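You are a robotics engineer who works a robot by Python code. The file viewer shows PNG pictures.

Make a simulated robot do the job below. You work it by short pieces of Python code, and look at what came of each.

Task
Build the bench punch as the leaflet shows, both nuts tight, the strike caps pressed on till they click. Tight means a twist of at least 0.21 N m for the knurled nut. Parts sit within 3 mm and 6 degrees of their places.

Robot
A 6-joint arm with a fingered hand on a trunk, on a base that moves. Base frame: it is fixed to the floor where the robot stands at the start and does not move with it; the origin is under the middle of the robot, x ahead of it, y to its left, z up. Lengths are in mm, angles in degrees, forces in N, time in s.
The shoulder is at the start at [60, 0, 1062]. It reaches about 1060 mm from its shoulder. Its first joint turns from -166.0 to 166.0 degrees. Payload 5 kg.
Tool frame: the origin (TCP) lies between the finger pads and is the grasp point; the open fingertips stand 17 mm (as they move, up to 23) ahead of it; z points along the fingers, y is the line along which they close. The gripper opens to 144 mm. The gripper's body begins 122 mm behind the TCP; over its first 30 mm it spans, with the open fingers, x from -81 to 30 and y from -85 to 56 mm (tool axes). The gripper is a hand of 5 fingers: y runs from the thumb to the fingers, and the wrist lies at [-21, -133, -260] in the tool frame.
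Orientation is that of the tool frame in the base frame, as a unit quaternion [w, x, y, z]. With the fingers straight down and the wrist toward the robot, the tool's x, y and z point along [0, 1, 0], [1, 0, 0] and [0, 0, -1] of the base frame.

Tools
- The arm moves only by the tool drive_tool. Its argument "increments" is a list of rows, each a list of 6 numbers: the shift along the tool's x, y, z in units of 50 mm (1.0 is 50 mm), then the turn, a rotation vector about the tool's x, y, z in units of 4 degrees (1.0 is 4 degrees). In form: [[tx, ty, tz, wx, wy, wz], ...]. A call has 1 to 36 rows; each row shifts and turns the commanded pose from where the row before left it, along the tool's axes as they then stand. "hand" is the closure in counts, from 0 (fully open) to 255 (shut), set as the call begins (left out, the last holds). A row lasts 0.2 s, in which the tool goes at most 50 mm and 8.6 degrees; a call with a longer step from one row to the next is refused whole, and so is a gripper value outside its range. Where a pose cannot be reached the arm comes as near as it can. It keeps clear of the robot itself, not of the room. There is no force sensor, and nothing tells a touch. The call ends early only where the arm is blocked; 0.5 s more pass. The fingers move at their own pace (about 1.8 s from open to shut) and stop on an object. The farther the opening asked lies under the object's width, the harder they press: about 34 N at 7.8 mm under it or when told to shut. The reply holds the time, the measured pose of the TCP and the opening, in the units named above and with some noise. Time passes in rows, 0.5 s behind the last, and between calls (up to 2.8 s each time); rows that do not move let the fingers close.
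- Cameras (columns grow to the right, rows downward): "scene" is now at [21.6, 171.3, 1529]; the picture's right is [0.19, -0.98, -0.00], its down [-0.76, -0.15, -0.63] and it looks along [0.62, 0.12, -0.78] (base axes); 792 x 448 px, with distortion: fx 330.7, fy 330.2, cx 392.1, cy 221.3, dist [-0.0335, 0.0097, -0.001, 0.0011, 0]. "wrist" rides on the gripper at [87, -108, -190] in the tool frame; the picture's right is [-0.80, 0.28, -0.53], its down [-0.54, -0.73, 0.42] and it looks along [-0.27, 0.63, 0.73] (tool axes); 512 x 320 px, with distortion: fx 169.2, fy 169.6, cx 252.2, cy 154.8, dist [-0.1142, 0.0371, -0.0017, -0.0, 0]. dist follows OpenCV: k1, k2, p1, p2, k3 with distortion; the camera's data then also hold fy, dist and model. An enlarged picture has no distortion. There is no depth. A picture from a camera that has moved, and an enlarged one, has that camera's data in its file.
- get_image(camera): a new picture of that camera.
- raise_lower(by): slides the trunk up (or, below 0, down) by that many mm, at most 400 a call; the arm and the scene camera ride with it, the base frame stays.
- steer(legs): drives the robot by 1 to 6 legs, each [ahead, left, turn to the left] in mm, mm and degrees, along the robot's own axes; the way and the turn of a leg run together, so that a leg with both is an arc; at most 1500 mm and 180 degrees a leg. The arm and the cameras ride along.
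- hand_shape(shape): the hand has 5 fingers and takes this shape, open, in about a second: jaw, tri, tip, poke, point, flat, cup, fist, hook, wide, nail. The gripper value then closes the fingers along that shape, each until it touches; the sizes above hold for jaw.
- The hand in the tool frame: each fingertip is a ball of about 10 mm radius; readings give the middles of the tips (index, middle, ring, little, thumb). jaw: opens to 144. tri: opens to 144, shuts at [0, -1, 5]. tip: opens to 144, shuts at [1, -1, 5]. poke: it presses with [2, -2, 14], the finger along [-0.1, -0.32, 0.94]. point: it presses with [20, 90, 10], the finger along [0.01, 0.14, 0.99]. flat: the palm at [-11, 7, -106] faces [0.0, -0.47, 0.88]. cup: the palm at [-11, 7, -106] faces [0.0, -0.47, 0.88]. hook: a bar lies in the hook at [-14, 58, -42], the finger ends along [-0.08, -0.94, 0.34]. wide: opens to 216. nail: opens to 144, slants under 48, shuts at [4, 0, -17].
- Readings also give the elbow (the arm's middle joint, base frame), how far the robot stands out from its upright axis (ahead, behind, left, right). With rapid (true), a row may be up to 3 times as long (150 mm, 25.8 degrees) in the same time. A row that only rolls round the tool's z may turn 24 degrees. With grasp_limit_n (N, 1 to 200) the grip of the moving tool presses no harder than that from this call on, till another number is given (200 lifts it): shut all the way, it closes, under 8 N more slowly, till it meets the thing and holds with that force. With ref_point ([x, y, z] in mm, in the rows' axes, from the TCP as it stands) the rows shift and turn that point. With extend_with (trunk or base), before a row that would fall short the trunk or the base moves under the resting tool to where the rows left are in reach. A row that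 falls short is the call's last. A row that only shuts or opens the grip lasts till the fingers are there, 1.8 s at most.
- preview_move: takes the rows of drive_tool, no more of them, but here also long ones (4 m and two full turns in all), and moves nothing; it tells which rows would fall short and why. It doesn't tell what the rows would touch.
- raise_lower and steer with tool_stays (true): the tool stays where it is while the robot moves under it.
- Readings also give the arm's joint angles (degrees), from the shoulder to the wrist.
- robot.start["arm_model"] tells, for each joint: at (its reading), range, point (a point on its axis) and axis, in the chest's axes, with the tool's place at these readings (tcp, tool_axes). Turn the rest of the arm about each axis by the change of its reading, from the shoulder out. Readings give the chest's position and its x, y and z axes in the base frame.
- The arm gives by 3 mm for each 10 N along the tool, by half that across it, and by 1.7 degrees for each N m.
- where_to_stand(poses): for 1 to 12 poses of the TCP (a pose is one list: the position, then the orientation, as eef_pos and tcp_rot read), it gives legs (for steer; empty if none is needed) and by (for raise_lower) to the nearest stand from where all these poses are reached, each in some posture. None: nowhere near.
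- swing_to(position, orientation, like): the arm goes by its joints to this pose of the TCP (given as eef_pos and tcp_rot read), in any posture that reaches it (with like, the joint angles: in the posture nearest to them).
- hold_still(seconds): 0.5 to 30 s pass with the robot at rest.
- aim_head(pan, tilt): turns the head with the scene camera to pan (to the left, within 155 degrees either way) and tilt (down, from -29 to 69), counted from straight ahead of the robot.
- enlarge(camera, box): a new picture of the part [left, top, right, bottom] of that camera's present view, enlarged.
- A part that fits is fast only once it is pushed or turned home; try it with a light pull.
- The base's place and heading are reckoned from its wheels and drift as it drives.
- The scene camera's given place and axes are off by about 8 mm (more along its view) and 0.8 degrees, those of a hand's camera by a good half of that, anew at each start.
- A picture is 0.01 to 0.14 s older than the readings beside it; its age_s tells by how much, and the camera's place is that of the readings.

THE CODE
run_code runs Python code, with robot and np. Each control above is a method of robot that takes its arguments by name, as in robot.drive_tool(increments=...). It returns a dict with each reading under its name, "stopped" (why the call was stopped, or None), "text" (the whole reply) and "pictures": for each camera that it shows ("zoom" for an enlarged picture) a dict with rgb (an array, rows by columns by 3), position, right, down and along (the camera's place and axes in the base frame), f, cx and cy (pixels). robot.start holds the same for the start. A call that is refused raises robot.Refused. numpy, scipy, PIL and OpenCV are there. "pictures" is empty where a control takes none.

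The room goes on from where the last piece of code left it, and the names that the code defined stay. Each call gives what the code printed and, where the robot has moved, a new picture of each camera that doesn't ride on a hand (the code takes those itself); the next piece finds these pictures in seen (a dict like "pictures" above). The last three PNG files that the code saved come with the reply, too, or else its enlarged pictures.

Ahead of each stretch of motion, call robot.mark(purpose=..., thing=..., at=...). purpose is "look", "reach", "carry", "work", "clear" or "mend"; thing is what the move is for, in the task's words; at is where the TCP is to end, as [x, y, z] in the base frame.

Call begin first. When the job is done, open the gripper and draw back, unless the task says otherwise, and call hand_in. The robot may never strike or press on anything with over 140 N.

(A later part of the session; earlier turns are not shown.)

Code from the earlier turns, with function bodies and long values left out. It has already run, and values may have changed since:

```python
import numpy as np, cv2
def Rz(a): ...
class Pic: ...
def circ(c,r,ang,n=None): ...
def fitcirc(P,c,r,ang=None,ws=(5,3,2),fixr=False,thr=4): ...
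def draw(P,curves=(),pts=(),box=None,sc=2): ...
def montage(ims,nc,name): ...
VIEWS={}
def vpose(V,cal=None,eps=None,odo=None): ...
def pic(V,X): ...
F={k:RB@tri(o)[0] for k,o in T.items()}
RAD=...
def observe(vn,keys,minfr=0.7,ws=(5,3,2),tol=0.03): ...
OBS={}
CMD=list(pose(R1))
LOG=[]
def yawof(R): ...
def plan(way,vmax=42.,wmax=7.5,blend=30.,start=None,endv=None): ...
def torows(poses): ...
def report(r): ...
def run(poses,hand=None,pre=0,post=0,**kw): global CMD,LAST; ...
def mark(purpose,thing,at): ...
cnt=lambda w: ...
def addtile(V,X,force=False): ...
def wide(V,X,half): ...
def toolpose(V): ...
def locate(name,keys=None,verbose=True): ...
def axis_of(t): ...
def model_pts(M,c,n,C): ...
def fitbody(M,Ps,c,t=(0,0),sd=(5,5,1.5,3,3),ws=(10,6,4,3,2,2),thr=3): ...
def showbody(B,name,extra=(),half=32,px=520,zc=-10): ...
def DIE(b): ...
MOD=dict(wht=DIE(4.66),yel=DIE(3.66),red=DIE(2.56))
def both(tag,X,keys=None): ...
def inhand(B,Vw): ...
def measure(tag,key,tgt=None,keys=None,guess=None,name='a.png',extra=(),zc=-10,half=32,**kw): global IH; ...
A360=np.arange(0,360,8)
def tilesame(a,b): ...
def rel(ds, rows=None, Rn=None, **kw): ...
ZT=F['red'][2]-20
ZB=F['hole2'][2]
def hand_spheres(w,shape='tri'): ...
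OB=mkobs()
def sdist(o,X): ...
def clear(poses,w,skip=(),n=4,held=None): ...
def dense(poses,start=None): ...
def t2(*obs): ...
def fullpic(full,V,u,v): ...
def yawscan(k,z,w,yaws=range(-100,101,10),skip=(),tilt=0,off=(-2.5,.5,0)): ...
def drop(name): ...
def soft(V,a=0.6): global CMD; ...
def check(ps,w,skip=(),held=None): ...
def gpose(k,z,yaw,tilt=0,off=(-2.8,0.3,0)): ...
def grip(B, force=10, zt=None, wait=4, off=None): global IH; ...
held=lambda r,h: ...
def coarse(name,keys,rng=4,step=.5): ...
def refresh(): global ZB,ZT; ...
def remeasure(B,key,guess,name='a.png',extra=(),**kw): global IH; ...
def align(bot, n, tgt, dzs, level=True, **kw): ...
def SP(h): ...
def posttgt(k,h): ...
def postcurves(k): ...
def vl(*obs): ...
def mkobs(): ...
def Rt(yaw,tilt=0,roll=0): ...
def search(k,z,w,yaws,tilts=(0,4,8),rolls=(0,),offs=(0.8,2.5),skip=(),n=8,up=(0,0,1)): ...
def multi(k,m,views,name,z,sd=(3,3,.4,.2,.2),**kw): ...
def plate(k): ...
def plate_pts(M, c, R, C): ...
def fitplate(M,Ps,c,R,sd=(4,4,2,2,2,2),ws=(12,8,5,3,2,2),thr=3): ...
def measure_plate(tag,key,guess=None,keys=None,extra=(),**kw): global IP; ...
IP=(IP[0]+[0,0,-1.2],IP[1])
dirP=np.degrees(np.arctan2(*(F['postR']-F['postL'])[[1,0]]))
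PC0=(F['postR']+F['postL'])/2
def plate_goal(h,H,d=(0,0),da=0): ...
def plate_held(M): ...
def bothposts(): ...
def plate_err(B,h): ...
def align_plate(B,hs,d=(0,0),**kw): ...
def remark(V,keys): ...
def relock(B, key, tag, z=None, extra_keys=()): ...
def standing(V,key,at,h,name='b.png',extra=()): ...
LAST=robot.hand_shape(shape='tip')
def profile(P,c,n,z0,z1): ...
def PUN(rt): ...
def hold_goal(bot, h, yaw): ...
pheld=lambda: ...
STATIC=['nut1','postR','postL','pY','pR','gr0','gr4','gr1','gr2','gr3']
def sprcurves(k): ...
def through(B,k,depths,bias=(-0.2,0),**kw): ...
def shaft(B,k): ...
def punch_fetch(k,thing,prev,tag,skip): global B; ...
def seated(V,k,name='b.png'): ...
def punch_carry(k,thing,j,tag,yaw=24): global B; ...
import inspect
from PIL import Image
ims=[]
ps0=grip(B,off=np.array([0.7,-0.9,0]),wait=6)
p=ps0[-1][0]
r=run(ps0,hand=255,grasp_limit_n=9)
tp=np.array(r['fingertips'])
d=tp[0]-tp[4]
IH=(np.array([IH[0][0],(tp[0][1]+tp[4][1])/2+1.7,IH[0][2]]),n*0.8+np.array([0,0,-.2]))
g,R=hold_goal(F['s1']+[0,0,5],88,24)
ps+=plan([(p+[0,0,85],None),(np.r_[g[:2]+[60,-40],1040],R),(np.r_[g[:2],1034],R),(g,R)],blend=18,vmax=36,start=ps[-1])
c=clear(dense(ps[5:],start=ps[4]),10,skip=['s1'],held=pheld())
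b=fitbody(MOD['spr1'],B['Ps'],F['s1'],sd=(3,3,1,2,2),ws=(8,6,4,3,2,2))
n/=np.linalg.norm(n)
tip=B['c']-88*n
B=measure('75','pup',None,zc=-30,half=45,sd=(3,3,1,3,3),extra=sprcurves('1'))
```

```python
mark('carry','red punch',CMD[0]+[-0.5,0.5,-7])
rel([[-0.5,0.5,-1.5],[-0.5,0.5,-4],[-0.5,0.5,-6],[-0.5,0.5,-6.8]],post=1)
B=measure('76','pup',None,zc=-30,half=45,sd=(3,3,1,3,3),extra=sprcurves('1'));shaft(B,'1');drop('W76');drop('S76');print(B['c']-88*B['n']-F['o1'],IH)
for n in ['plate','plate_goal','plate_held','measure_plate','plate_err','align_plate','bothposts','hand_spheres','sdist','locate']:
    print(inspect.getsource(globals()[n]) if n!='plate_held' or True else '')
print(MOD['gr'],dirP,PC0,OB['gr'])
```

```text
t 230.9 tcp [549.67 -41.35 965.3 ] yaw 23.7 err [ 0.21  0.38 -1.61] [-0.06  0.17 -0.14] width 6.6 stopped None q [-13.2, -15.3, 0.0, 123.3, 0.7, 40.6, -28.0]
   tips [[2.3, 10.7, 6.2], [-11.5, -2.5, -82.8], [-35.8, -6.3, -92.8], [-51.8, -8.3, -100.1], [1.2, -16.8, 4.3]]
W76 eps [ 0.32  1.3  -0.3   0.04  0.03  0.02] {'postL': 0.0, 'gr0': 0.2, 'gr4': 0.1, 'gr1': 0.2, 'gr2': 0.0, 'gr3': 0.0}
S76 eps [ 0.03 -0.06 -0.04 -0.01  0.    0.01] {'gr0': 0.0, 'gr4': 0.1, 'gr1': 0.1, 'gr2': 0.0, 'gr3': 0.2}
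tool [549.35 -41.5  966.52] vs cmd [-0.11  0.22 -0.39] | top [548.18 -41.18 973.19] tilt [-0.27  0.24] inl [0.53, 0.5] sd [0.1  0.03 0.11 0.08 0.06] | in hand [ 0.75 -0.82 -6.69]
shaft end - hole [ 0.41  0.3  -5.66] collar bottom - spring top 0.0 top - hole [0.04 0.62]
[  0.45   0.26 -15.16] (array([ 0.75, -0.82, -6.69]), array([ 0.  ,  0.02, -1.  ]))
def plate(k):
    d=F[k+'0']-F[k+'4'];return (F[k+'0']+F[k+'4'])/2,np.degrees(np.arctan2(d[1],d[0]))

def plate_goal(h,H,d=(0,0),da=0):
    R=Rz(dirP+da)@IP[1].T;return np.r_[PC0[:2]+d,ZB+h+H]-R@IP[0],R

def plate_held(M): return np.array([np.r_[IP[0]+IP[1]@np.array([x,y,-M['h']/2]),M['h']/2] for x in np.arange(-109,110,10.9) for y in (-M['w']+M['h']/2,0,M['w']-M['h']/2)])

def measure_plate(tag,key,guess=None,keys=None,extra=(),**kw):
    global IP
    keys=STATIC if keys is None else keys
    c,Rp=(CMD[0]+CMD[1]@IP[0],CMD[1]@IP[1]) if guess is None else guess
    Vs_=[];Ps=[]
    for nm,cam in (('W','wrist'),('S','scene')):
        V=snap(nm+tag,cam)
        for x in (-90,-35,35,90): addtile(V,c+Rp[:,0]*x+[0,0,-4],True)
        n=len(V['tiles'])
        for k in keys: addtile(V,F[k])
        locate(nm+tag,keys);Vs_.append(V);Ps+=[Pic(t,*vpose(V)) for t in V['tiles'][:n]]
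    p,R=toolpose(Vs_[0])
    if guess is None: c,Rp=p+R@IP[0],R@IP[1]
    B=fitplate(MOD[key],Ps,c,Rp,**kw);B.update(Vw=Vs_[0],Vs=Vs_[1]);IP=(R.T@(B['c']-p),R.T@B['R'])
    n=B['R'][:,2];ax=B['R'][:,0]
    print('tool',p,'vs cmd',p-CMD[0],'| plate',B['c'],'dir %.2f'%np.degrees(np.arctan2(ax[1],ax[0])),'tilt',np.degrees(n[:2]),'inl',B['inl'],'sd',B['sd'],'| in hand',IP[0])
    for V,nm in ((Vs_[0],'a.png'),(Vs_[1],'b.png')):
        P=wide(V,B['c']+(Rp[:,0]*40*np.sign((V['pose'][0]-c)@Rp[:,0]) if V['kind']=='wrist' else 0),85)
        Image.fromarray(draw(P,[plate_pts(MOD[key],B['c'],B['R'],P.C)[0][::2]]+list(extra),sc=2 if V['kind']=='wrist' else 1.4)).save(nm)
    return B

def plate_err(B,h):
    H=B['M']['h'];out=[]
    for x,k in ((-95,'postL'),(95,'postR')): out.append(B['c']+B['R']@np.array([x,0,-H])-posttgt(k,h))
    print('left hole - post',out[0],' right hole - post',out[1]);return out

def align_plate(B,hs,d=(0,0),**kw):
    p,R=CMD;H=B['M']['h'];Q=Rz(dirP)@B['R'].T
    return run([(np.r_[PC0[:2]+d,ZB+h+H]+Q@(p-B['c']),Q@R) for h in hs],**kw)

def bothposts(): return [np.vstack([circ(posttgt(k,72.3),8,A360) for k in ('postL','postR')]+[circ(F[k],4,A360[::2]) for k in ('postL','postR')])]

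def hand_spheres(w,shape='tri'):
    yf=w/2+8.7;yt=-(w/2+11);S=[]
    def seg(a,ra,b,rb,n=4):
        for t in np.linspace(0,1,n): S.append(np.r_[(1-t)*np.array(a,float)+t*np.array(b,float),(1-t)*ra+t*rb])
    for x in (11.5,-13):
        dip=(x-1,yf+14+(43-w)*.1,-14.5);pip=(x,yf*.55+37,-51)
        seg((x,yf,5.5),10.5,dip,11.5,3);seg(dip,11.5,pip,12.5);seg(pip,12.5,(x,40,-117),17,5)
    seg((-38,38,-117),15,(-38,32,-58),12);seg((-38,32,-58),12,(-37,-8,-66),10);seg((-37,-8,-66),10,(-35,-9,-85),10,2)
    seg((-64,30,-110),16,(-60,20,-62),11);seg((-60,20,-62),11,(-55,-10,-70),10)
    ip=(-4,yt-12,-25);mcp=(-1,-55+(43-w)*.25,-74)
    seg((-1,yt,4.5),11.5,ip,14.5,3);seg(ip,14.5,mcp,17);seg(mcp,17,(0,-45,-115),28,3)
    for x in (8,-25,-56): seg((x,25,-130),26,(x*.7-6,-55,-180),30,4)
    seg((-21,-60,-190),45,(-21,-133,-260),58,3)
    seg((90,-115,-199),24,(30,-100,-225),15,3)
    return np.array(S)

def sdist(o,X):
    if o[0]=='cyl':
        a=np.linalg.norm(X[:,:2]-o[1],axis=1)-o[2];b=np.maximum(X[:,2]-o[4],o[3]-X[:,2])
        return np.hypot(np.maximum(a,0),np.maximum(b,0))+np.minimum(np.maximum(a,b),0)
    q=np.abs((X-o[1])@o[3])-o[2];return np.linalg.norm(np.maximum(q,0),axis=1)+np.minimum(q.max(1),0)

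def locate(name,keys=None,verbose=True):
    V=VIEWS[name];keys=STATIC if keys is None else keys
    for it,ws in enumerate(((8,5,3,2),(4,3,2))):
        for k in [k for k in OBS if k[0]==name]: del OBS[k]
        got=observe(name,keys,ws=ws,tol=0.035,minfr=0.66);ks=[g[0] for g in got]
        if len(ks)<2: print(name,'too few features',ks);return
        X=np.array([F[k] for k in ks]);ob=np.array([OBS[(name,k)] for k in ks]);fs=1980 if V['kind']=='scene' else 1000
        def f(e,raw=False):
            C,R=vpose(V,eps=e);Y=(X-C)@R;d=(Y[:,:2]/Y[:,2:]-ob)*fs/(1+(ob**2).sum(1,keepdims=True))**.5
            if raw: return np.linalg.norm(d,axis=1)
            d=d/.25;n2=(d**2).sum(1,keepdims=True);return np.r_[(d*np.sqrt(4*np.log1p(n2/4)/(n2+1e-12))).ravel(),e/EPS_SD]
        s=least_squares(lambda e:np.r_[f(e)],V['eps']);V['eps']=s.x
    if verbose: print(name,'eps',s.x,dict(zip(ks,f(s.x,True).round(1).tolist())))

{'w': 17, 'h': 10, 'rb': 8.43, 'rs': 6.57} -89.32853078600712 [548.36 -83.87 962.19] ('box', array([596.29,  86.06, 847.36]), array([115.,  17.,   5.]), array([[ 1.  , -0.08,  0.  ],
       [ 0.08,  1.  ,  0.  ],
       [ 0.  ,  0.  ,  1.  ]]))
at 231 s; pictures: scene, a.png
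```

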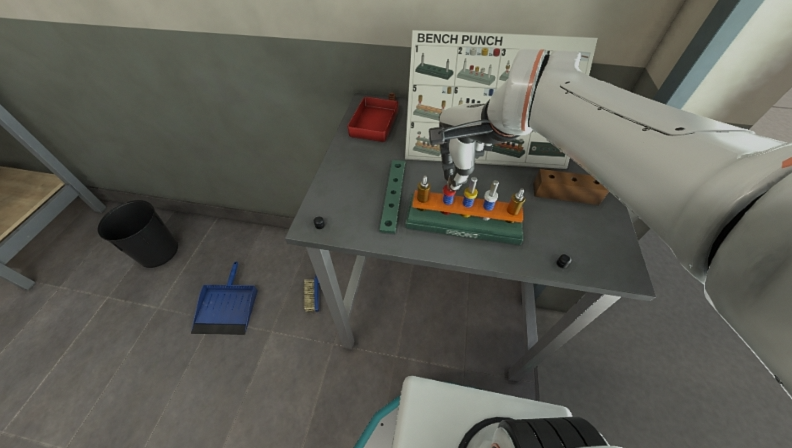

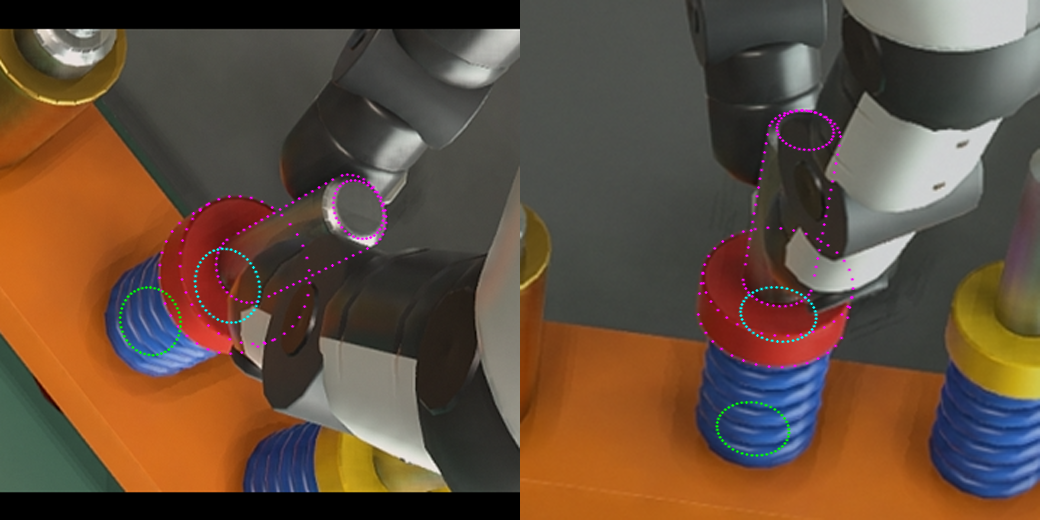

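```python
for i,l in enumerate(LOG):
    if l[3].get('shape')=='nail':
        print(i,np.round(l[0],1),l[2],l[3]['width'],l[3]['fingertips'],l[3]['time_s'])
print(IP,list(VIEWS.keys()))
print(plate('gr'),RAD)
```

```text
40 [629.2 182.4 879.4] 170 48.2 [[2.0, 33.5, -16.4], [-12.5, -3.8, -67.4], [-35.0, -10.1, -78.7], [-50.9, -12.5, -88.0], [1.4, -35.0, -15.8]] 85.1
41 [632.1 181.3 837.4] None 45.7 [[2.0, 33.5, -16.4], [-12.5, -3.8, -67.4], [-35.1, -10.4, -78.6], [-52.7, -10.8, -87.7], [2.9, -34.7, -18.2]] 86.6
42 [632.1 181.3 835.9] 255 35.0 [[3.3, 26.7, -16.3], [-12.3, -4.3, -81.9], [-35.3, -8.1, -91.4], [-51.9, -7.1, -98.2], [3.2, -28.8, -18.1]] 88.5
43 [632.1 181.3 852.9] None 12.0 [[5.2, 15.2, -14.4], [-12.1, -4.9, -68.3], [-35.2, -9.5, -78.0], [-52.2, -12.0, -88.4], [2.7, -18.5, -17.9]] 90.2
44 [632.7 181.7 836.1] 166 49.9 [[1.5, 35.0, -13.2], [-12.1, -4.8, -67.2], [-35.2, -9.5, -78.0], [-52.2, -12.0, -88.4], [0.5, -37.1, -15.8]] 92.3
45 [632.7 181.7 836.1] 255 33.0 [[3.1, 26.0, -16.0], [-12.1, -6.8, -76.0], [-34.0, -10.6, -86.3], [-50.5, -10.2, -95.3], [1.9, -28.7, -18.6]] 93.8
46 [632.7 181.7 845.1] None 32.3 [[4.3, 26.4, -16.2], [-12.1, -2.9, -84.3], [-35.3, -6.1, -92.8], [-51.8, -8.0, -100.0], [1.9, -28.7, -18.6]] 96.4
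47 [548.7 -86.5 960.3] None 32.1 [[4.3, 26.4, -16.2], [-12.1, -2.9, -84.3], [-35.3, -6.1, -92.8], [-51.8, -8.0, -100.0], [3.3, -29.7, -17.7]] 101.9
48 [548.3 -88.2 942.5] None 32.1 [[4.3, 26.4, -16.2], [-12.1, -2.9, -84.3], [-35.3, -6.1, -92.8], [-51.8, -8.0, -100.0], [3.3, -29.7, -17.7]] 103.2
49 [548.4 -87.7 931.1] None 32.1 [[4.3, 26.4, -16.2], [-12.1, -2.9, -84.3], [-35.3, -6.1, -92.8], [-51.8, -8.0, -100.0], [3.3, -29.7, -17.7]] 104.3
50 [548.7 -88.1 881.1] None 32.2 [[4.3, 26.4, -16.2], [-12.1, -2.9, -84.3], [-35.3, -6.1, -92.8], [-51.8, -8.0, -100.0], [3.8, -28.6, -18.3]] 105.8
51 [548.6 -87.1 882.3] 163 51.6 [[1.2, 36.3, -13.1], [-12.0, -5.1, -68.2], [-35.2, -10.2, -78.9], [-51.9, -10.1, -88.9], [1.3, -36.7, -15.2]] 107.5
52 [563.6 -92.1 998. ] None 51.2 [[1.2, 36.3, -13.1], [-11.6, -4.9, -67.5], [-35.2, -10.2, -78.9], [-51.7, -11.3, -87.9], [1.3, -36.7, -15.2]] 108.8
(array([  2.96,  -0.37, -17.44]), array([[-1.  , -0.01,  0.  ],
       [-0.01,  1.  , -0.04],
       [-0.  , -0.04, -1.  ]])) ['S0', 'W0', 'S1', 'W1', 'W2', 'S2', 'S3', 'W3b', 'W4', 'S4', 'W5', 'S5', 'W6', 'S6', 'W7', 'S7', 'W8', 'S8', 'W9', 'S9', 'W10', 'S10', 'W11', 'S11', 'W12', 'S12', 'W13', 'S13', 'W14', 'S14', 'W15', 'S15', 'W16', 'S16', 'W17', 'S17', 'W18', 'S18', 'W19', 'S19', 'W20', 'S20', 'W21', 'S21', 'W22', 'S22', 'W23', 'S23', 'W24', 'S24', 'W25', 'S25', 'S26', 'W26', 'W27', 'S27', 'W28', 'S28', 'W29', 'S29', 'W30', 'S30', 'W31', 'S31', 'W32', 'S32', 'W33', 'S33', 'W34', 'S34', 'W35', 'S35', 'W36', 'S36', 'W37', 'S37', 'W38', 'S38', 'W39', 'S39', 'W40', 'S40', 'W41', 'S41', 'W42', 'S42', 'W43', 'S43', 'W44', 'S44', 'W45', 'S45', 'W46', 'S46', 'W47', 'S47', 'W48', 'S48', 'W49', 'S49', 'W50', 'S50', 'W51', 'S51', 'W52', 'S52', 'W53', 'S53', 'W54', 'S54', 'W55', 'S55', 'S56', 'W57', 'S57',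 'W58', 'S58', 'W59', 'S59', 'W60', 'S60', 'W61', 'S61', 'W62', 'S62', 'W63', 'S63', 'W64', 'S64', 'W65', 'S65', 'W66', 'S66', 'W67', 'S67', 'W68', 'S68', 'W69', 'S69', 'W70', 'S70', 'W71', 'S71', 'W72', 'S72', 'W73', 'S73', 'W74', 'S74', 'W75', 'S75', 'W76', 'S76']
(array([596.29,  86.06, 852.28]), np.float64(4.698144713410358)) {'red': 13.05, 'yel': 13.05, 'wht': 13.05, 'long1': 13.05, 'long2': 13.05, 'short1': 13.05, 'hole1': 13.45, 'hole2': 13.45, 'hole3': 13.45, 'nut1': 4.2, 'nut2': 4.2, 'spr1': 10.7, 'spr2': 10.7, 'spr3': 10.7, 'cap1': 10.7, 'pY': 6, 'pW': 6, 'pR': 6, 'postR': 4, 'or0': np.float64(8.34509503491484), 'or1': np.float64(6.477162218646966), 'or2': np.float64(6.4753824357496645), 'or3': np.float64(6.478785110623017), 'or4': np.float64(8.35506275635738), 'gr0': np.float64(8.410554480614499), 'gr1': np.float64(6.57233999996814), 'gr2': np.float64(6.558007952192675), 'gr3': np.float64(6.581471497452178), 'gr4': np.float64(8.46970599022786), 'postL': 4, 'cap2': 10.9, 'short2': 13.05, 'cap3': 10.9, 'whtIn': 13.04, 'yelIn': 13.02, 'redIn': 13.02, 'o1': 6.48, 'o2': 6.48, 'o3': 6.48}
at 231 s; pictures: none, as the robot has not moved
```

```python
OB['P1']=('cyl',F['o1'][:2].copy(),6,ZT,ZB+102);OB['P1c']=('cyl',F['o1'][:2].copy(),13,ZT,ZB+66)
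hs_tri=hand_spheres
def hs_nail(w,shape=None):
    yf=w/2+9.5;yt=-(w/2+11);S=[]
    def seg(a,ra,b,rb,n=4):
        for t in np.linspace(0,1,n): S.append(np.r_[(1-t)*np.array(a,float)+t*np.array(b,float),(1-t)*ra+t*rb])
    dip=(5,yf+25,-25);pip=(9,yf*.55+47,-60)
    seg((3,yf,-16),10.5,dip,11.5,3);seg(dip,11.5,pip,12.5);seg(pip,12.5,(11,40,-117),17,5)
    seg((-13,40,-117),16,(-13,38,-52),12.5);seg((-13,38,-52),12.5,(-12,2,-45),11);seg((-12,2,-45),11,(-12,-4,-68),10,2)
    seg((-38,38,-117),15,(-38,32,-58),12);seg((-38,32,-58),12,(-37,-8,-58),10);seg((-37,-8,-58),10,(-35,-9,-85),10,2)
    seg((-64,30,-110),16,(-60,20,-62),11);seg((-60,20,-62),11,(-55,-10,-70),10)
    ip=(-2,yt-29,-33);mcp=(-1,-62,-80)
    seg((2,yt,-17),11.5,ip,14.5,3);seg(ip,14.5,mcp,17);seg(mcp,17,(0,-45,-115),28,3)
    for x in (8,-25,-56): seg((x,25,-130),26,(x*.7-6,-55,-180),30,4)
    seg((-21,-60,-190),45,(-21,-133,-260),58,3)
    seg((90,-115,-199),24,(30,-100,-225),15,3)
    return np.array(S)
cG,aG=plate('gr');RG=Rt(aG+90);gG=np.r_[cG[:2],ZT-6.3]-RG@np.array([8,-0.6,0])
p=CMD[0]
psG=plan([(np.r_[p[:2],1012],None),(np.r_[gG[:2]+[0,5],1000],Rt(75)),(gG+[0,0,100],RG),(gG+[0,0,30],RG)],blend=22,vmax=38,wmax=7.5)
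check(psG[:7],60,skip=['P1','gr']);check(psG,48,skip=['P1','gr'])
hand_spheres=hs_nail
print(clear(dense(psG[3:]+[(gG,RG)],start=psG[2]),48,skip=['gr'],n=6))
print(robot.preview_move(increments=torows(psG+[(gG,RG)]))['text'])
print(gG,OB['base'],OB['block'])
```

```text
7 rows; clearance [('P2', 26.2), ('P1c', 26.4), ('postLs', 27.5), ('lL', 28.8)] | every row is in reach
14 rows; clearance [('base', 8.1), ('P1c', 22.5), ('P2', 23.3), ('postLs', 25.7)] | every row is in reach
[('base', 5.3), ('orIn', 27.1), ('lL', 28.1), ('postL', 32.5), ('postLs', 36.3), ('sL', 36.3)]
every row is in reach
fingertips at the last pose, as now bent (base frame): [[479.0, 375.0, 829.0], [499.0, 371.0, 918.0], [520.0, 382.0, 928.0], [535.0, 389.0, 935.0], [496.0, 352.0, 831.0]]
[604.21  87.32 836.06] ('box', array([548.29, -83.97, 857.36]), array([ 43, 125,  15]), array([[ 1.  , -0.01,  0.  ],
       [ 0.01,  1.  ,  0.  ],
       [ 0.  ,  0.  ,  1.  ]])) ('box', array([ 681.32, -322.1 ,  867.36]), array([23, 75, 25]), array([[ 1.  , -0.01,  0.  ],
       [ 0.01,  1.  ,  0.  ],
       [ 0.  ,  0.  ,  1.  ]]))
at 231 s; pictures: scene
```

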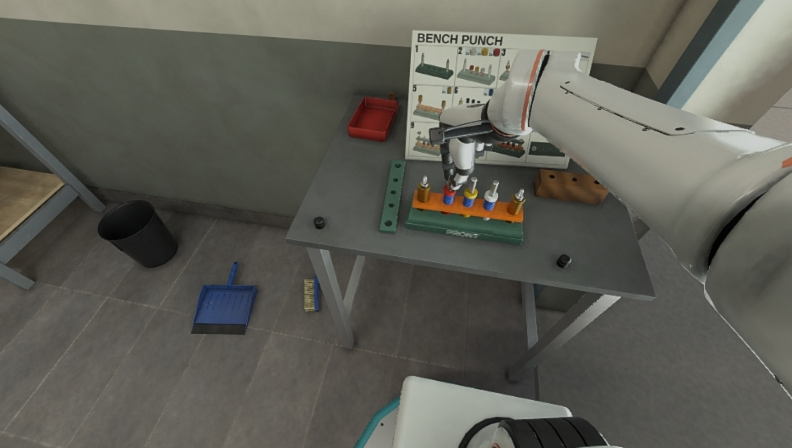

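```python
mark('clear','red punch',CMD[0]);LAST=robot.hand_shape(shape='nail');report(LAST)
mark('reach','green top plate',gG);run(psG,hand=cnt(48),post=2)
B=measure_plate('77','gr',guess=(cG,Rz(aG)))
for k in '123': seated(B['Vs'],k,name='c.png')
```

```text
t 231.8 tcp [549.59 -41.07 966.1 ] yaw 23.9 err [ 0.13  0.65 -0.81] [ 0.09 -0.   -0.03] width 136.9 stopped None q [-13.2, -15.3, 0.0, 123.2, 0.7, 40.6, -28.0]
   tips [[-0.2, 74.3, 6.2], [-11.7, -5.5, -71.3], [-35.1, -8.4, -84.7], [-50.5, -10.9, -90.8], [-0.6, -81.5, 3.6]]
t 235.9 tcp [604.79  87.86 865.6 ] yaw 94.8 err [ 0.58  0.54 -0.46] [-0.14 -0.09  0.07] width 45.6 stopped None q [-15.6, 23.5, 0.0, 92.4, 20.5, 74.4, -118.8]
   tips [[2.3, 33.2, -15.9], [-11.6, -6.2, -67.5], [-35.2, -9.7, -77.4], [-50.6, -11.7, -87.5], [1.7, -34.6, -18.3]]
W77 eps [-0.6   0.14 -1.13 -0.05 -0.03 -0.02] {'postL': 0.0, 'gr4': 0.0, 'gr1': 0.2, 'gr2': 0.5, 'gr3': 0.1}
S77 eps [ 0.51  0.23 -0.51 -0.03  0.    0.03] {'nut1': 0.3, 'gr4': 0.1, 'gr1': 0.2, 'gr2': 0.2, 'gr3': 0.0}
tool [605.5   86.1  865.64] vs cmd [ 1.29 -1.22 -0.43] | plate [596.38  86.14 852.15] dir 4.76 tilt [ 0.05 -0.06] inl [(218, 0.8), (267, 0.79), (205, 0.8), (98, 0.81), (390, 0.69), (537, 0.72), (486, 0.69), (374, 0.71)] sd [0.02 0.01 0.03 0.09 0.02 0.01] | in hand [ 9.08  0.86 13.49]
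punch 1 top - hole [-0.13  0.62 72.71] tilt [-0.8  0.2] [0.7]
punch 2 top - hole [ 0.79 -0.28 72.7 ] tilt [-0.63  0.21] [0.8]
punch 3 top - hole [-0.32  0.49 72.71] tilt [-0.19  0.42] [0.74]
at 236 s; pictures: scene, a.png, b.png, c.png
```

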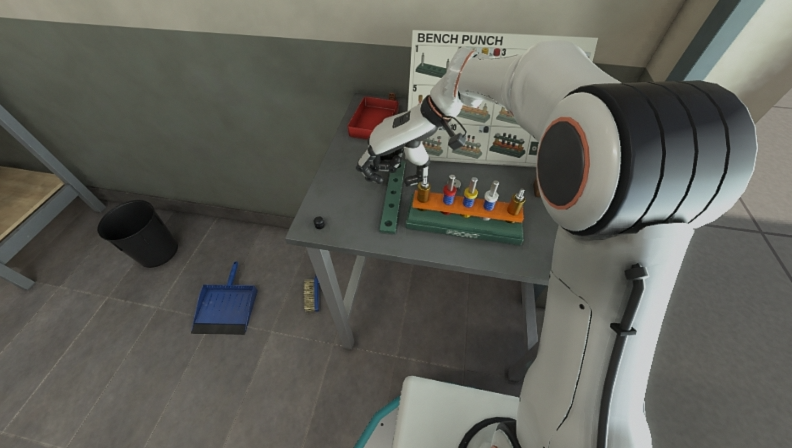

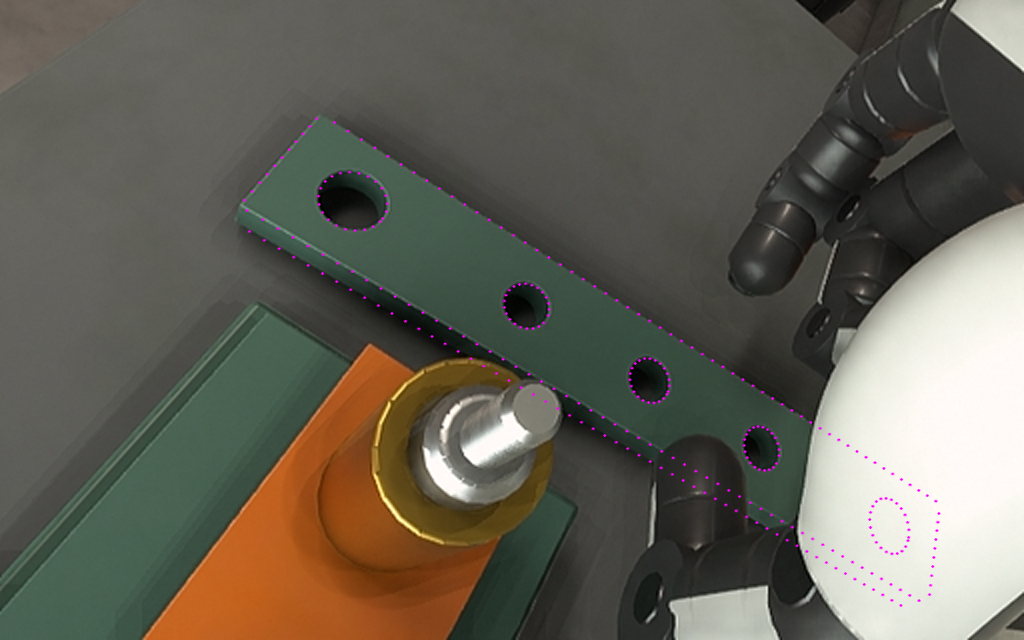

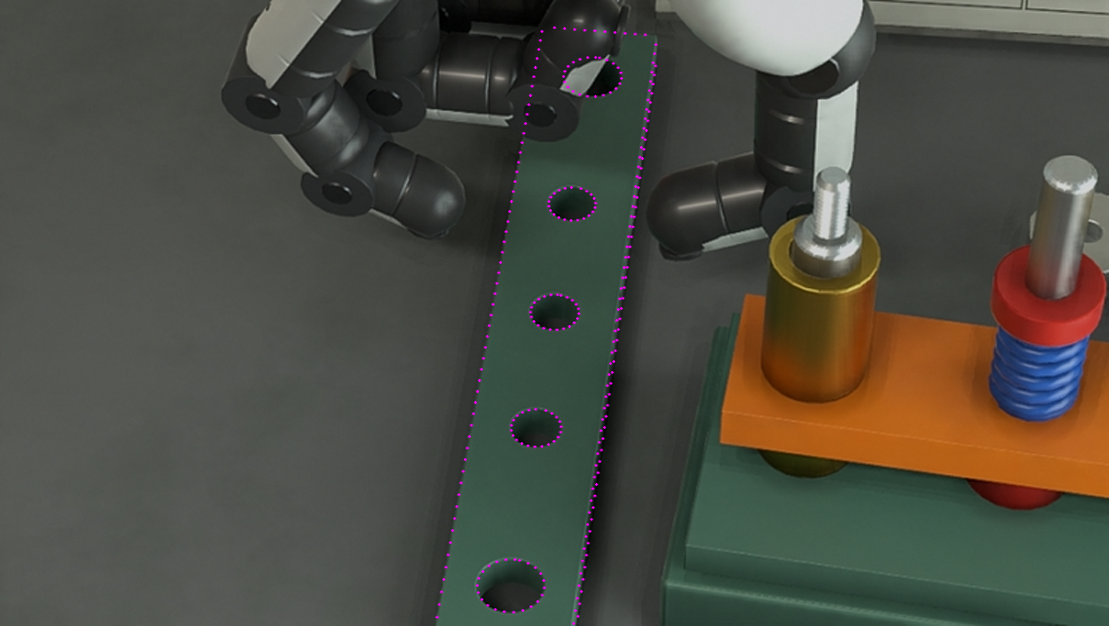

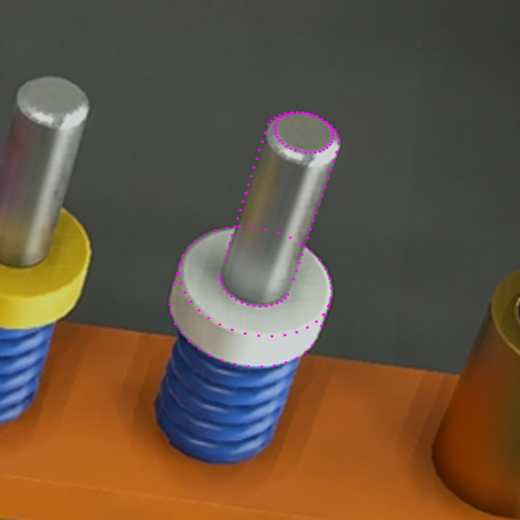

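```python
c=cG;Rp=Rz(aG);Vw,Vs=B['Vw'],B['Vs']
Pw=wide(Vw,B['c']+Rp[:,0]*40*np.sign((Vw['pose'][0]-c)@Rp[:,0]),85);Psn=wide(Vs,B['c'],85)
def ray(P,q):
    d=P.R@np.array([(q[0]-P.cx)/P.f,(q[1]-P.cy)/P.f,1]);return P.C,d/np.linalg.norm(d)
def tri2(rs):
    A=sum(np.eye(3)-np.outer(d,d) for C,d in rs);b=sum((np.eye(3)-np.outer(d,d))@C for C,d in rs);X=np.linalg.solve(A,b)
    return X,[round(float(np.linalg.norm(np.cross(X-C,d))),1) for C,d in rs]
print([a for a in dir(Pw) if not a.startswith('_')])
p,R=toolpose(Vw)
for nm,qw,qs in (('thumb IP hub',(648,597),(800,213)),('mid DIP hub',(818,322),(540,115)),('idx DIP hub',(776,180),(338,192)),('mid PIP hub',(850,208),(383,99))):
    X,e=tri2([ray(Pw,np.array(qw)/2),ray(Psn,np.array(qs)/1.4)]);print(nm,X,e,'tool',R.T@(X-p))
o=OB['base'];cs=np.array([o[1]+o[3]@(o[2]*[a,b,z]) for a in (-1,1) for b in np.linspace(.3,1,30) for z in (-1,1)]+[o[1]+o[3]@(o[2]*[a,1,z]) for a in np.linspace(-1,1,30) for z in (-1,1)])
Image.fromarray(draw(Pw,[cs],sc=2)).save('a.png')
```

```text
['C', 'R', 'cx', 'cy', 'f', 'g', 'onz', 'proj', 'ray', 'rgb']
thumb IP hub [602.24  21.96 895.45] [0.8, 0.8] tool [  8.62 -63.79 -29.51]
mid DIP hub [608.8   92.36 911.77] [0.2, 0.2] tool [ -3.77   5.75 -46.16]
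idx DIP hub [591.24 142.95 891.52] [0.4, 0.4] tool [  9.5   57.72 -26.14]
mid PIP hub [607.76 133.74 910.43] [0.1, 0.1] tool [ -6.19  47.08 -45.02]
at 236 s; pictures: a.png
```

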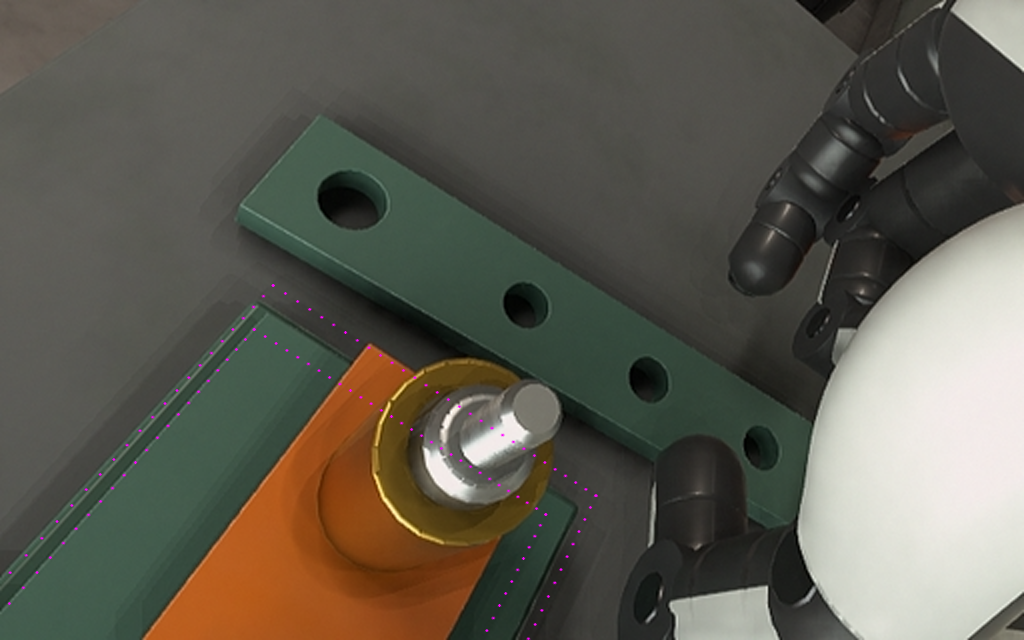

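```python
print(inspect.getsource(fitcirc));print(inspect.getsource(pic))
Vs=B['Vs']
cand={'c1':(F['o1']+[0,0,37.8],13.0),'c2':(F['o2']+[0,0,37.8],13.0),'c3':(F['o3']+[0,0,37.8],13.0),'lL':(np.r_[F['postL'][:2],ZB+66.7],13.05),'lR':(np.r_[F['postR'][:2],ZB+66.7],13.05),'cap1':(F['cap1'],10.7),'cap2':(F['cap2'],10.9)}
ims=[];NEW={}
for k,(X,r0) in cand.items():
    addtile(Vs,X);P=pic(Vs,X)
    if P.margin<15: print(k,'hidden');continue
    c,r,e,fr,E=fitcirc(P,X,r0,ws=(8,5,3,2));print(k,c,c-X,r,e,fr);NEW[k]=(c,r)
    q=P.proj(c)[0];h=22*P.f/((c-P.C)@P.R[:,2]);ims.append(draw(P,[circ(c,r,A360[::3])],box=(q[0]-h,q[1]-h,q[0]+h,q[1]+h),sc=300/(2*h)))
montage(ims,4,'a.png')
```

```text
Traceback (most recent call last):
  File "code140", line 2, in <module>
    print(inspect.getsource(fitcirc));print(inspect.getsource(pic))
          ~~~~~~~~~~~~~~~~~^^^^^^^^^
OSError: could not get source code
at 236 s; pictures: none, as the robot has not moved
```

```python
Vs=B['Vs']
cand={'c1':(F['o1']+[0,0,37.8],13.0),'c2':(F['o2']+[0,0,37.8],13.0),'c3':(F['o3']+[0,0,37.8],13.0),'lL':(np.r_[F['postL'][:2],ZB+66.7],13.05),'lR':(np.r_[F['postR'][:2],ZB+66.7],13.05),'cap1':(F['cap1'],10.7),'cap2':(F['cap2'],10.9)}
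ims=[];NEW={}
for k,(X,r0) in cand.items():
    addtile(Vs,X);P=pic(Vs,X)
    if P.margin<15: print(k,'hidden');continue
    c,r,e,fr,E=fitcirc(P,X,r0,ws=(8,5,3,2));print(k,c,c-X,r,e,fr);NEW[k]=(c,r)
    q=P.proj(c)[0];h=22*P.f/((c-P.C)@P.R[:,2]);ims.append(draw(P,[circ(c,r,A360[::3])],box=(q[0]-h,q[1]-h,q[0]+h,q[1]+h),sc=300/(2*h)))
montage(ims,4,'a.png')
```

```text
c1 [548.56 -41.12 938.15] [0.43 0.68 0.  ] 12.76957149959284 0.3327818035584549 0.5777777777777777
c2 [549.8  -84.43 938.11] [ 1.28 -0.57  0.  ] 12.800087510504284 0.3198355869170778 0.6555555555555556
c3 [ 549.09 -125.81  938.07] [0.03 0.05 0.  ] 12.798295857377619 0.4244824816040399 0.5333333333333333
lL [546.82  11.39 938.96] [-0.42  0.26  0.  ] 13.097612861949955 0.19613309236430945 0.8444444444444444
lR [ 549.6  -178.18  938.96] [0.12 0.7  0.  ] 12.546183243419994 0.31331265095477134 0.6777777777777778
cap1 [ 475.18 -291.33  861.73] [0. 0. 0.] 10.7 9 0
cap2 [473.05 229.34 861.34] [-1.41 -0.    0.  ] 10.834353989761704 0.16099291237623709 0.7888888888888889
at 236 s; pictures: a.png
```

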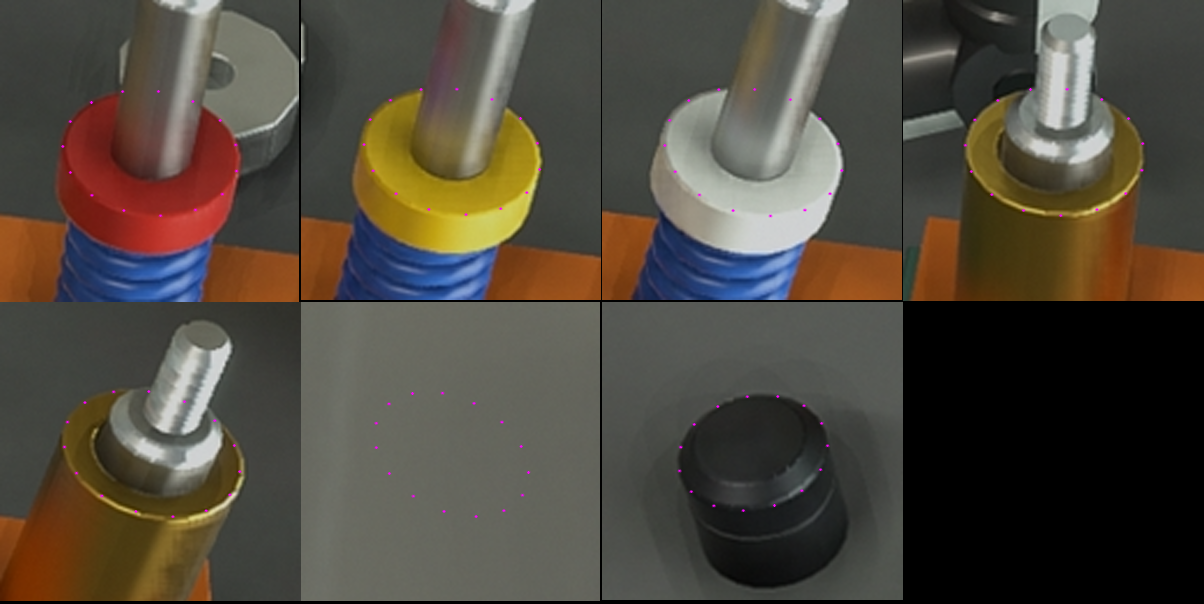

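```python
COL={'c':[(0,12.9,'all'),(-7.9,12.9,'near'),(0,6,'near')],'l':[(-7,-.6,13),(1,9,6)],'h':8}
print(MOD['long1'],MOD['cap'],MOD['nut'])
BODY={}
for k,M in (('c1',COL),('c2',COL),('c3',COL),('lL',MOD['long1']),('lR',MOD['long1'])):
    X=cand[k][0];P=pic(Vs,X);b=fitbody(M,[P],X,sd=(3,3,.001,.001,.001),ws=(8,5,3,2,2));F[k]=b['c'];BODY[k]=M;print(k,b['c']-X,b['inl'])
F['cap2']=NEW['cap2'][0];RAD['cap2']=NEW['cap2'][1]
observe0=observe
def observe(vn,keys,minfr=0.7,ws=(5,3,2),tol=0.03):
    got=observe0(vn,[k for k in keys if k not in BODY],minfr,ws,tol)
    for k in keys:
        if k not in BODY: continue
        P=pic(VIEWS[vn],F[k])
        if P.margin<15: continue
        b=fitbody(BODY[k],[P],F[k],sd=(3,3,.001,.001,.001),ws=ws)
        if b['inl'][0]>=.5: Y=(b['c']-P.C)@P.R;OBS[(vn,k)]=Y[:2]/Y[2];got.append((k,0,b['inl'][0]))
    return got
ks=STATIC+['c1','c2','c3','lL','lR','cap2']
for k in ks: addtile(B['Vw'],F[k])
locate('W77',ks);locate('S77',ks)
```

```text
{'c': [(0, 13.03, 'all'), (0, 8.3, 'all'), (-38.7, 13.0, 'near')], 'l': [(-37.7, -1, 13.0)], 'h': 38.7} {'c': [(-2, 10.9, 'all'), (0, 8.6, 'all'), (-22, 10.9, 'near')], 'l': [(-21, -3, 10.9)], 'h': 22} {'c': [(0, 4.2, 'all'), (0, 15.75, 'all'), (-10.2, 15.7, 'near')], 'l': [], 'h': 16}
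c1 [ 0.45  0.53 -0.  ] [0.72]
c2 [ 1.06 -0.44  0.  ] [0.74]
c3 [-0.17  0.22  0.  ] [0.76]
lL [-0.27  0.26 -0.  ] [0.8]
lR [-0.    0.44 -0.  ] [0.79]
W77 eps [-0.58  0.11 -1.23 -0.04 -0.01 -0.05] {'postL': 0.0, 'gr4': 0.1, 'gr1': 0.1, 'gr2': 0.1, 'gr3': 0.0, 'cap2': 0.2}
S77 eps [ 0.53  0.23 -0.44 -0.03  0.01  0.03] {'nut1': 0.2, 'postR': 0.9, 'gr4': 0.1, 'gr1': 0.1, 'gr2': 0.2, 'gr3': 0.0, 'cap2': 0.1, 'c1': 0.0, 'c2': 0.1, 'c3': 0.1, 'lL': 0.0, 'lR': 0.1}
at 236 s; pictures: 1767_zoom.png, 1768_zoom.png, 1769_zoom.png
```

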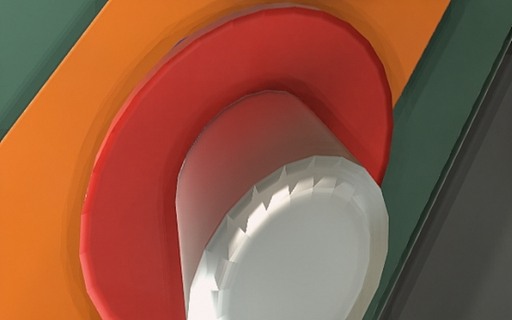

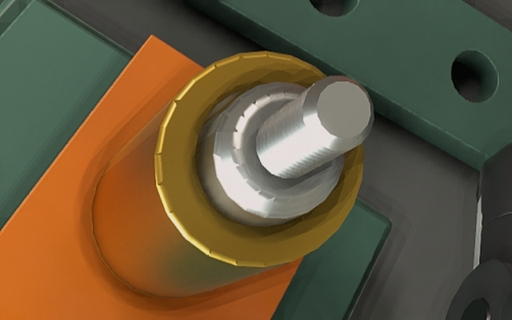

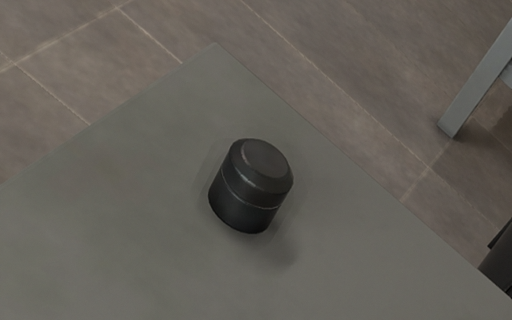

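```python
STATIC[:]=['nut1','postR','postL','cap2','c1','c2','c3','lL','lR']
soft(B['Vw'],1.0);p,R=CMD
R=Rt(4.76+90);g=np.r_[B['c'][:2],ZT-6.3]-R@np.array([7.5,-0.6,0]);print(g,g-p)
ps=[(np.r_[g[:2],z],R) for z in g[2]+np.array([21,11,4.5,1.5,0])]
print(clear(dense(ps),46,skip=['gr'],n=6))
mark('reach','green top plate',g);run(ps)
run([],pre=7,hand=255,grasp_limit_n=28)
B=measure_plate('78','gr',guess=(B['c'],B['R']))
```

```text
[603.81  87.36 836.06] [ -1.72   1.27 -29.49]
[('base', 4.8), ('orIn', 26.7), ('lL', 27.8), ('postL', 32.2), ('postLs', 36.0), ('sL', 36.1)]
t 237.3 tcp [601.26  89.11 835.7 ] yaw 94.8 err [-2.55  1.75 -0.36] [0.27 0.18 0.  ] width 45.6 stopped None q [-15.7, 25.0, 0.0, 94.8, 23.6, 70.9, -120.7]
   tips [[2.3, 33.2, -15.9], [-11.6, -6.2, -67.5], [-35.2, -9.7, -77.4], [-50.6, -11.7, -87.5], [1.7, -34.6, -18.3]]
t 240.1 tcp [601.04  89.34 836.8 ] yaw 94.8 err [-2.76  1.98  0.74] [0.16 0.2  0.  ] width 26.0 stopped None q [-15.7, 25.0, 0.0, 94.6, 23.4, 71.0, -120.6]
   tips [[3.1, 21.9, -16.2], [-11.7, -2.3, -83.6], [-35.3, -6.8, -92.4], [-51.8, -6.8, -99.7], [1.9, -27.4, -17.7]]
W78 too few features ['cap2']
S78 eps [ 0.38 -0.24 -0.5  -0.01 -0.    0.04] {'postR': 0.7, 'postL': 0.3, 'cap2': 0.1, 'c1': 0.5, 'c2': 0.2, 'c3': 0.1, 'lL': 0.3, 'lR': 0.3}
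tool [602.83  87.26 837.36] vs cmd [-0.98 -0.1   1.3 ] | plate [596.67  86.24 851.51] dir 5.19 tilt [ 0.06 -1.19] inl [(208, 0.43), (198, 0.42), (95, 0.41), (36, 0.19), (378, 0.84), (518, 0.75), (434, 0.69), (334, 0.61)] sd [0.02 0.02 0.03 0.1  0.03 0.01] | in hand [  6.25  -0.48 -14.14]
at 240 s; pictures: scene, a.png, b.png
```

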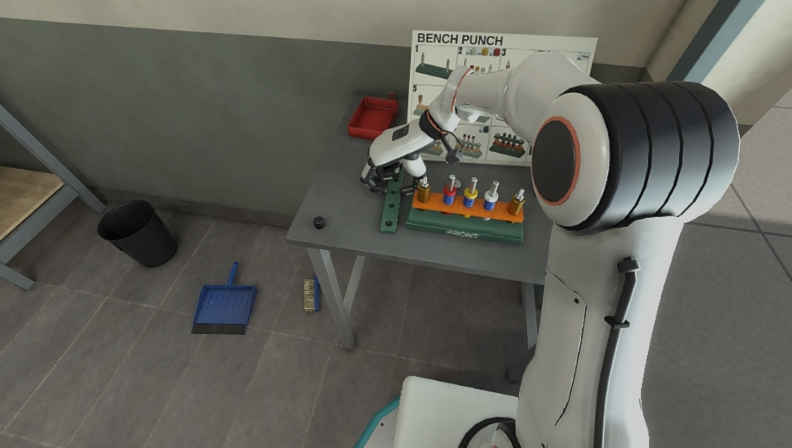

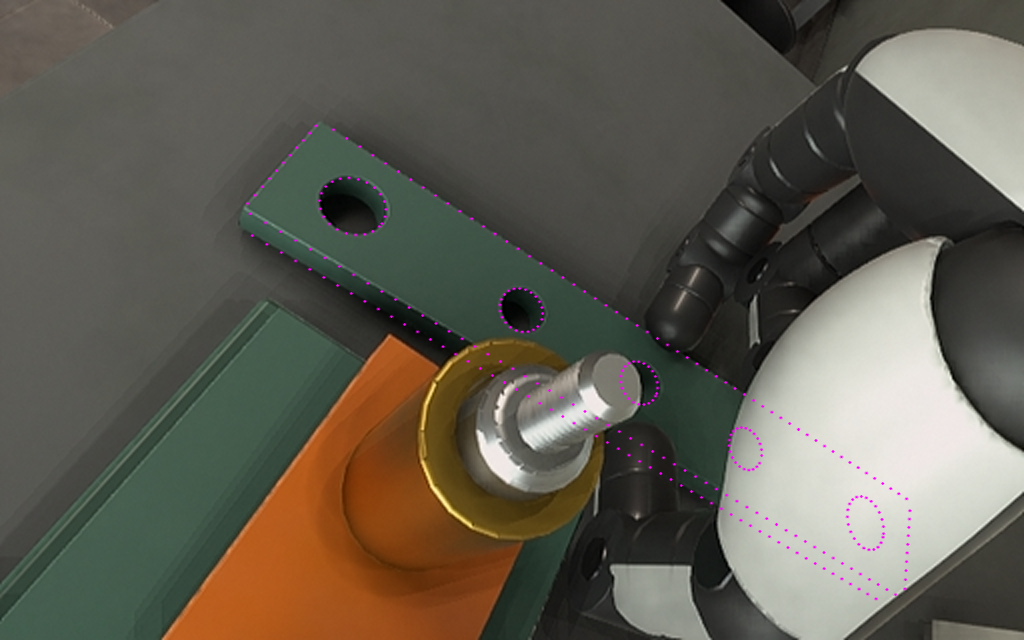

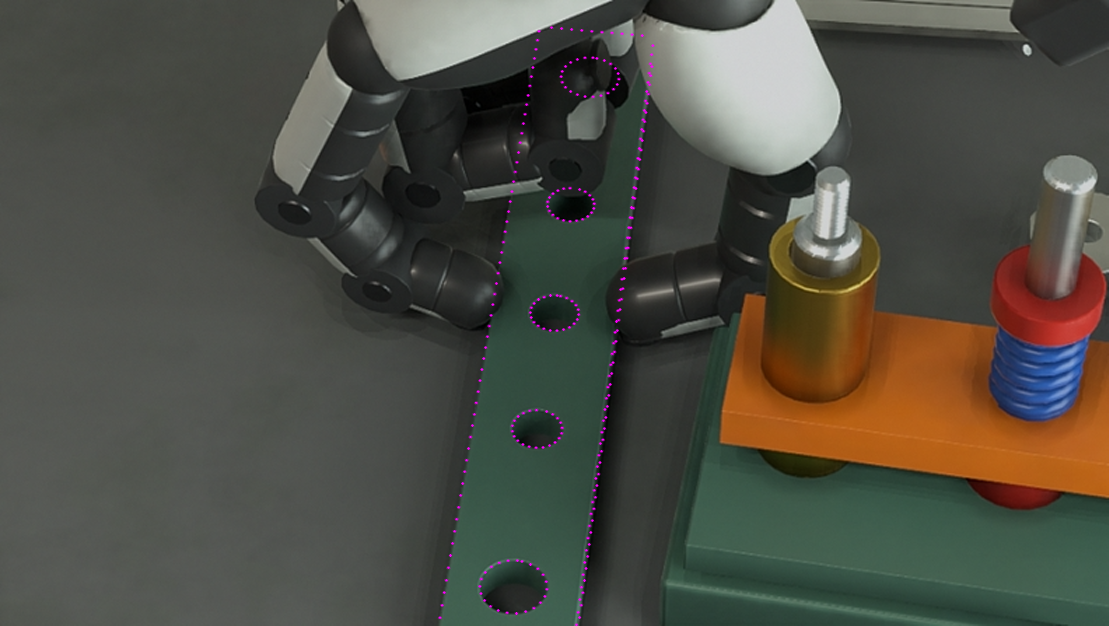

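```python
Vw,Vs=B['Vw'],B['Vs']
for k in ('gr4','gr3'): addtile(Vw,F[k])
locate('W78',['cap2','gr4','gr3','postL'])
p,R=toolpose(Vw);print(p,p-CMD[0])
ims=[];tp=np.array(LAST['fingertips'])
for V in (Vw,Vs):
    for i in (0,4):
        X=p+R@tp[i];addtile(V,X,True);P=Pic(V['tiles'][-1],*vpose(V))
        d=(X-P.C)/np.linalg.norm(X-P.C);e1=np.cross(d,[0,0,1]);e1/=np.linalg.norm(e1);e2=np.cross(d,e1);a=np.radians(np.arange(0,360,8))
        q=P.proj(X)[0];h=24*P.f/((X-P.C)@P.R[:,2])
        ims.append(draw(P,[X+10*(np.outer(np.cos(a),e1)+np.outer(np.sin(a),e2)),plate_pts(MOD['gr'],cG,Rz(4.76),P.C)[0]],box=(q[0]-h,q[1]-h,q[0]+h,q[1]+h),sc=480/(2*h)))
montage(ims,2,'a.png')
```

```text
W78 eps [-0.65  0.81 -0.53 -0.01  0.02  0.02] {'cap2': 0.1, 'gr4': 2.1, 'gr3': 0.1}
[602.06  88.06 836.77] [-1.75  0.7   0.71]
at 240 s; pictures: a.png
```

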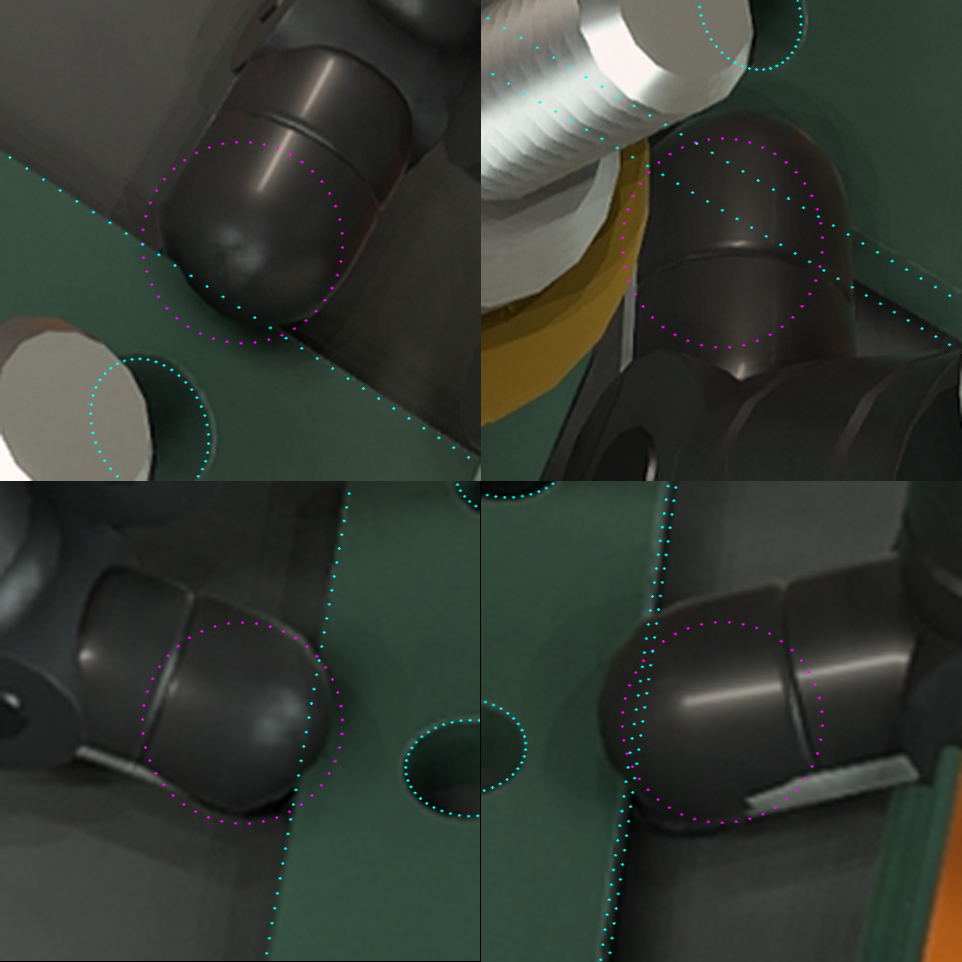

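```python
IP=(R.T@(cG+[0.1,0.05,-.1]-p),R.T@Rz(4.9));print(IP[0])
mark('carry','green top plate',[549,-84,990])
rel([[0,0,2],[0,0,5],[0,0,8],[0,0,11]],post=1)
B=measure_plate('79','gr',keys=STATIC)
```

```text
[  5.85  -1.44 -15.39]
t 241.2 tcp [601.35  89.06 847.9 ] yaw 94.8 err [-2.46  1.7   0.84] [0.27 0.18 0.  ] width 25.4 stopped None q [-15.6, 24.3, 0.0, 94.2, 22.7, 72.1, -120.1]
   tips [[3.1, 21.9, -16.2], [-11.7, -2.3, -83.6], [-36.5, -6.1, -93.1], [-53.0, -7.6, -99.4], [3.9, -26.8, -17.3]]
W79 too few features ['postL']
S79 eps [ 0.44 -0.22 -0.52 -0.    0.    0.04] {'postR': 0.7, 'postL': 0.1, 'cap2': 0.1, 'c1': 0.1, 'c2': 0.2, 'c3': 0.2, 'lL': 0.2, 'lR': 0.2}
tool [602.46  87.8  846.86] vs cmd [-1.35  0.44 -0.21] | plate [594.89  85.59 861.72] dir 4.41 tilt [-2.34 -1.82] inl [(159, 0.61), (184, 0.52), (96, 0.46), (39, 0.41), (382, 0.79), (513, 0.73), (410, 0.67), (307, 0.61)] sd [0.03 0.02 0.04 0.08 0.02 0.01] | in hand [  7.75  -1.5  -14.85]
at 241 s; pictures: scene, a.png, b.png
```

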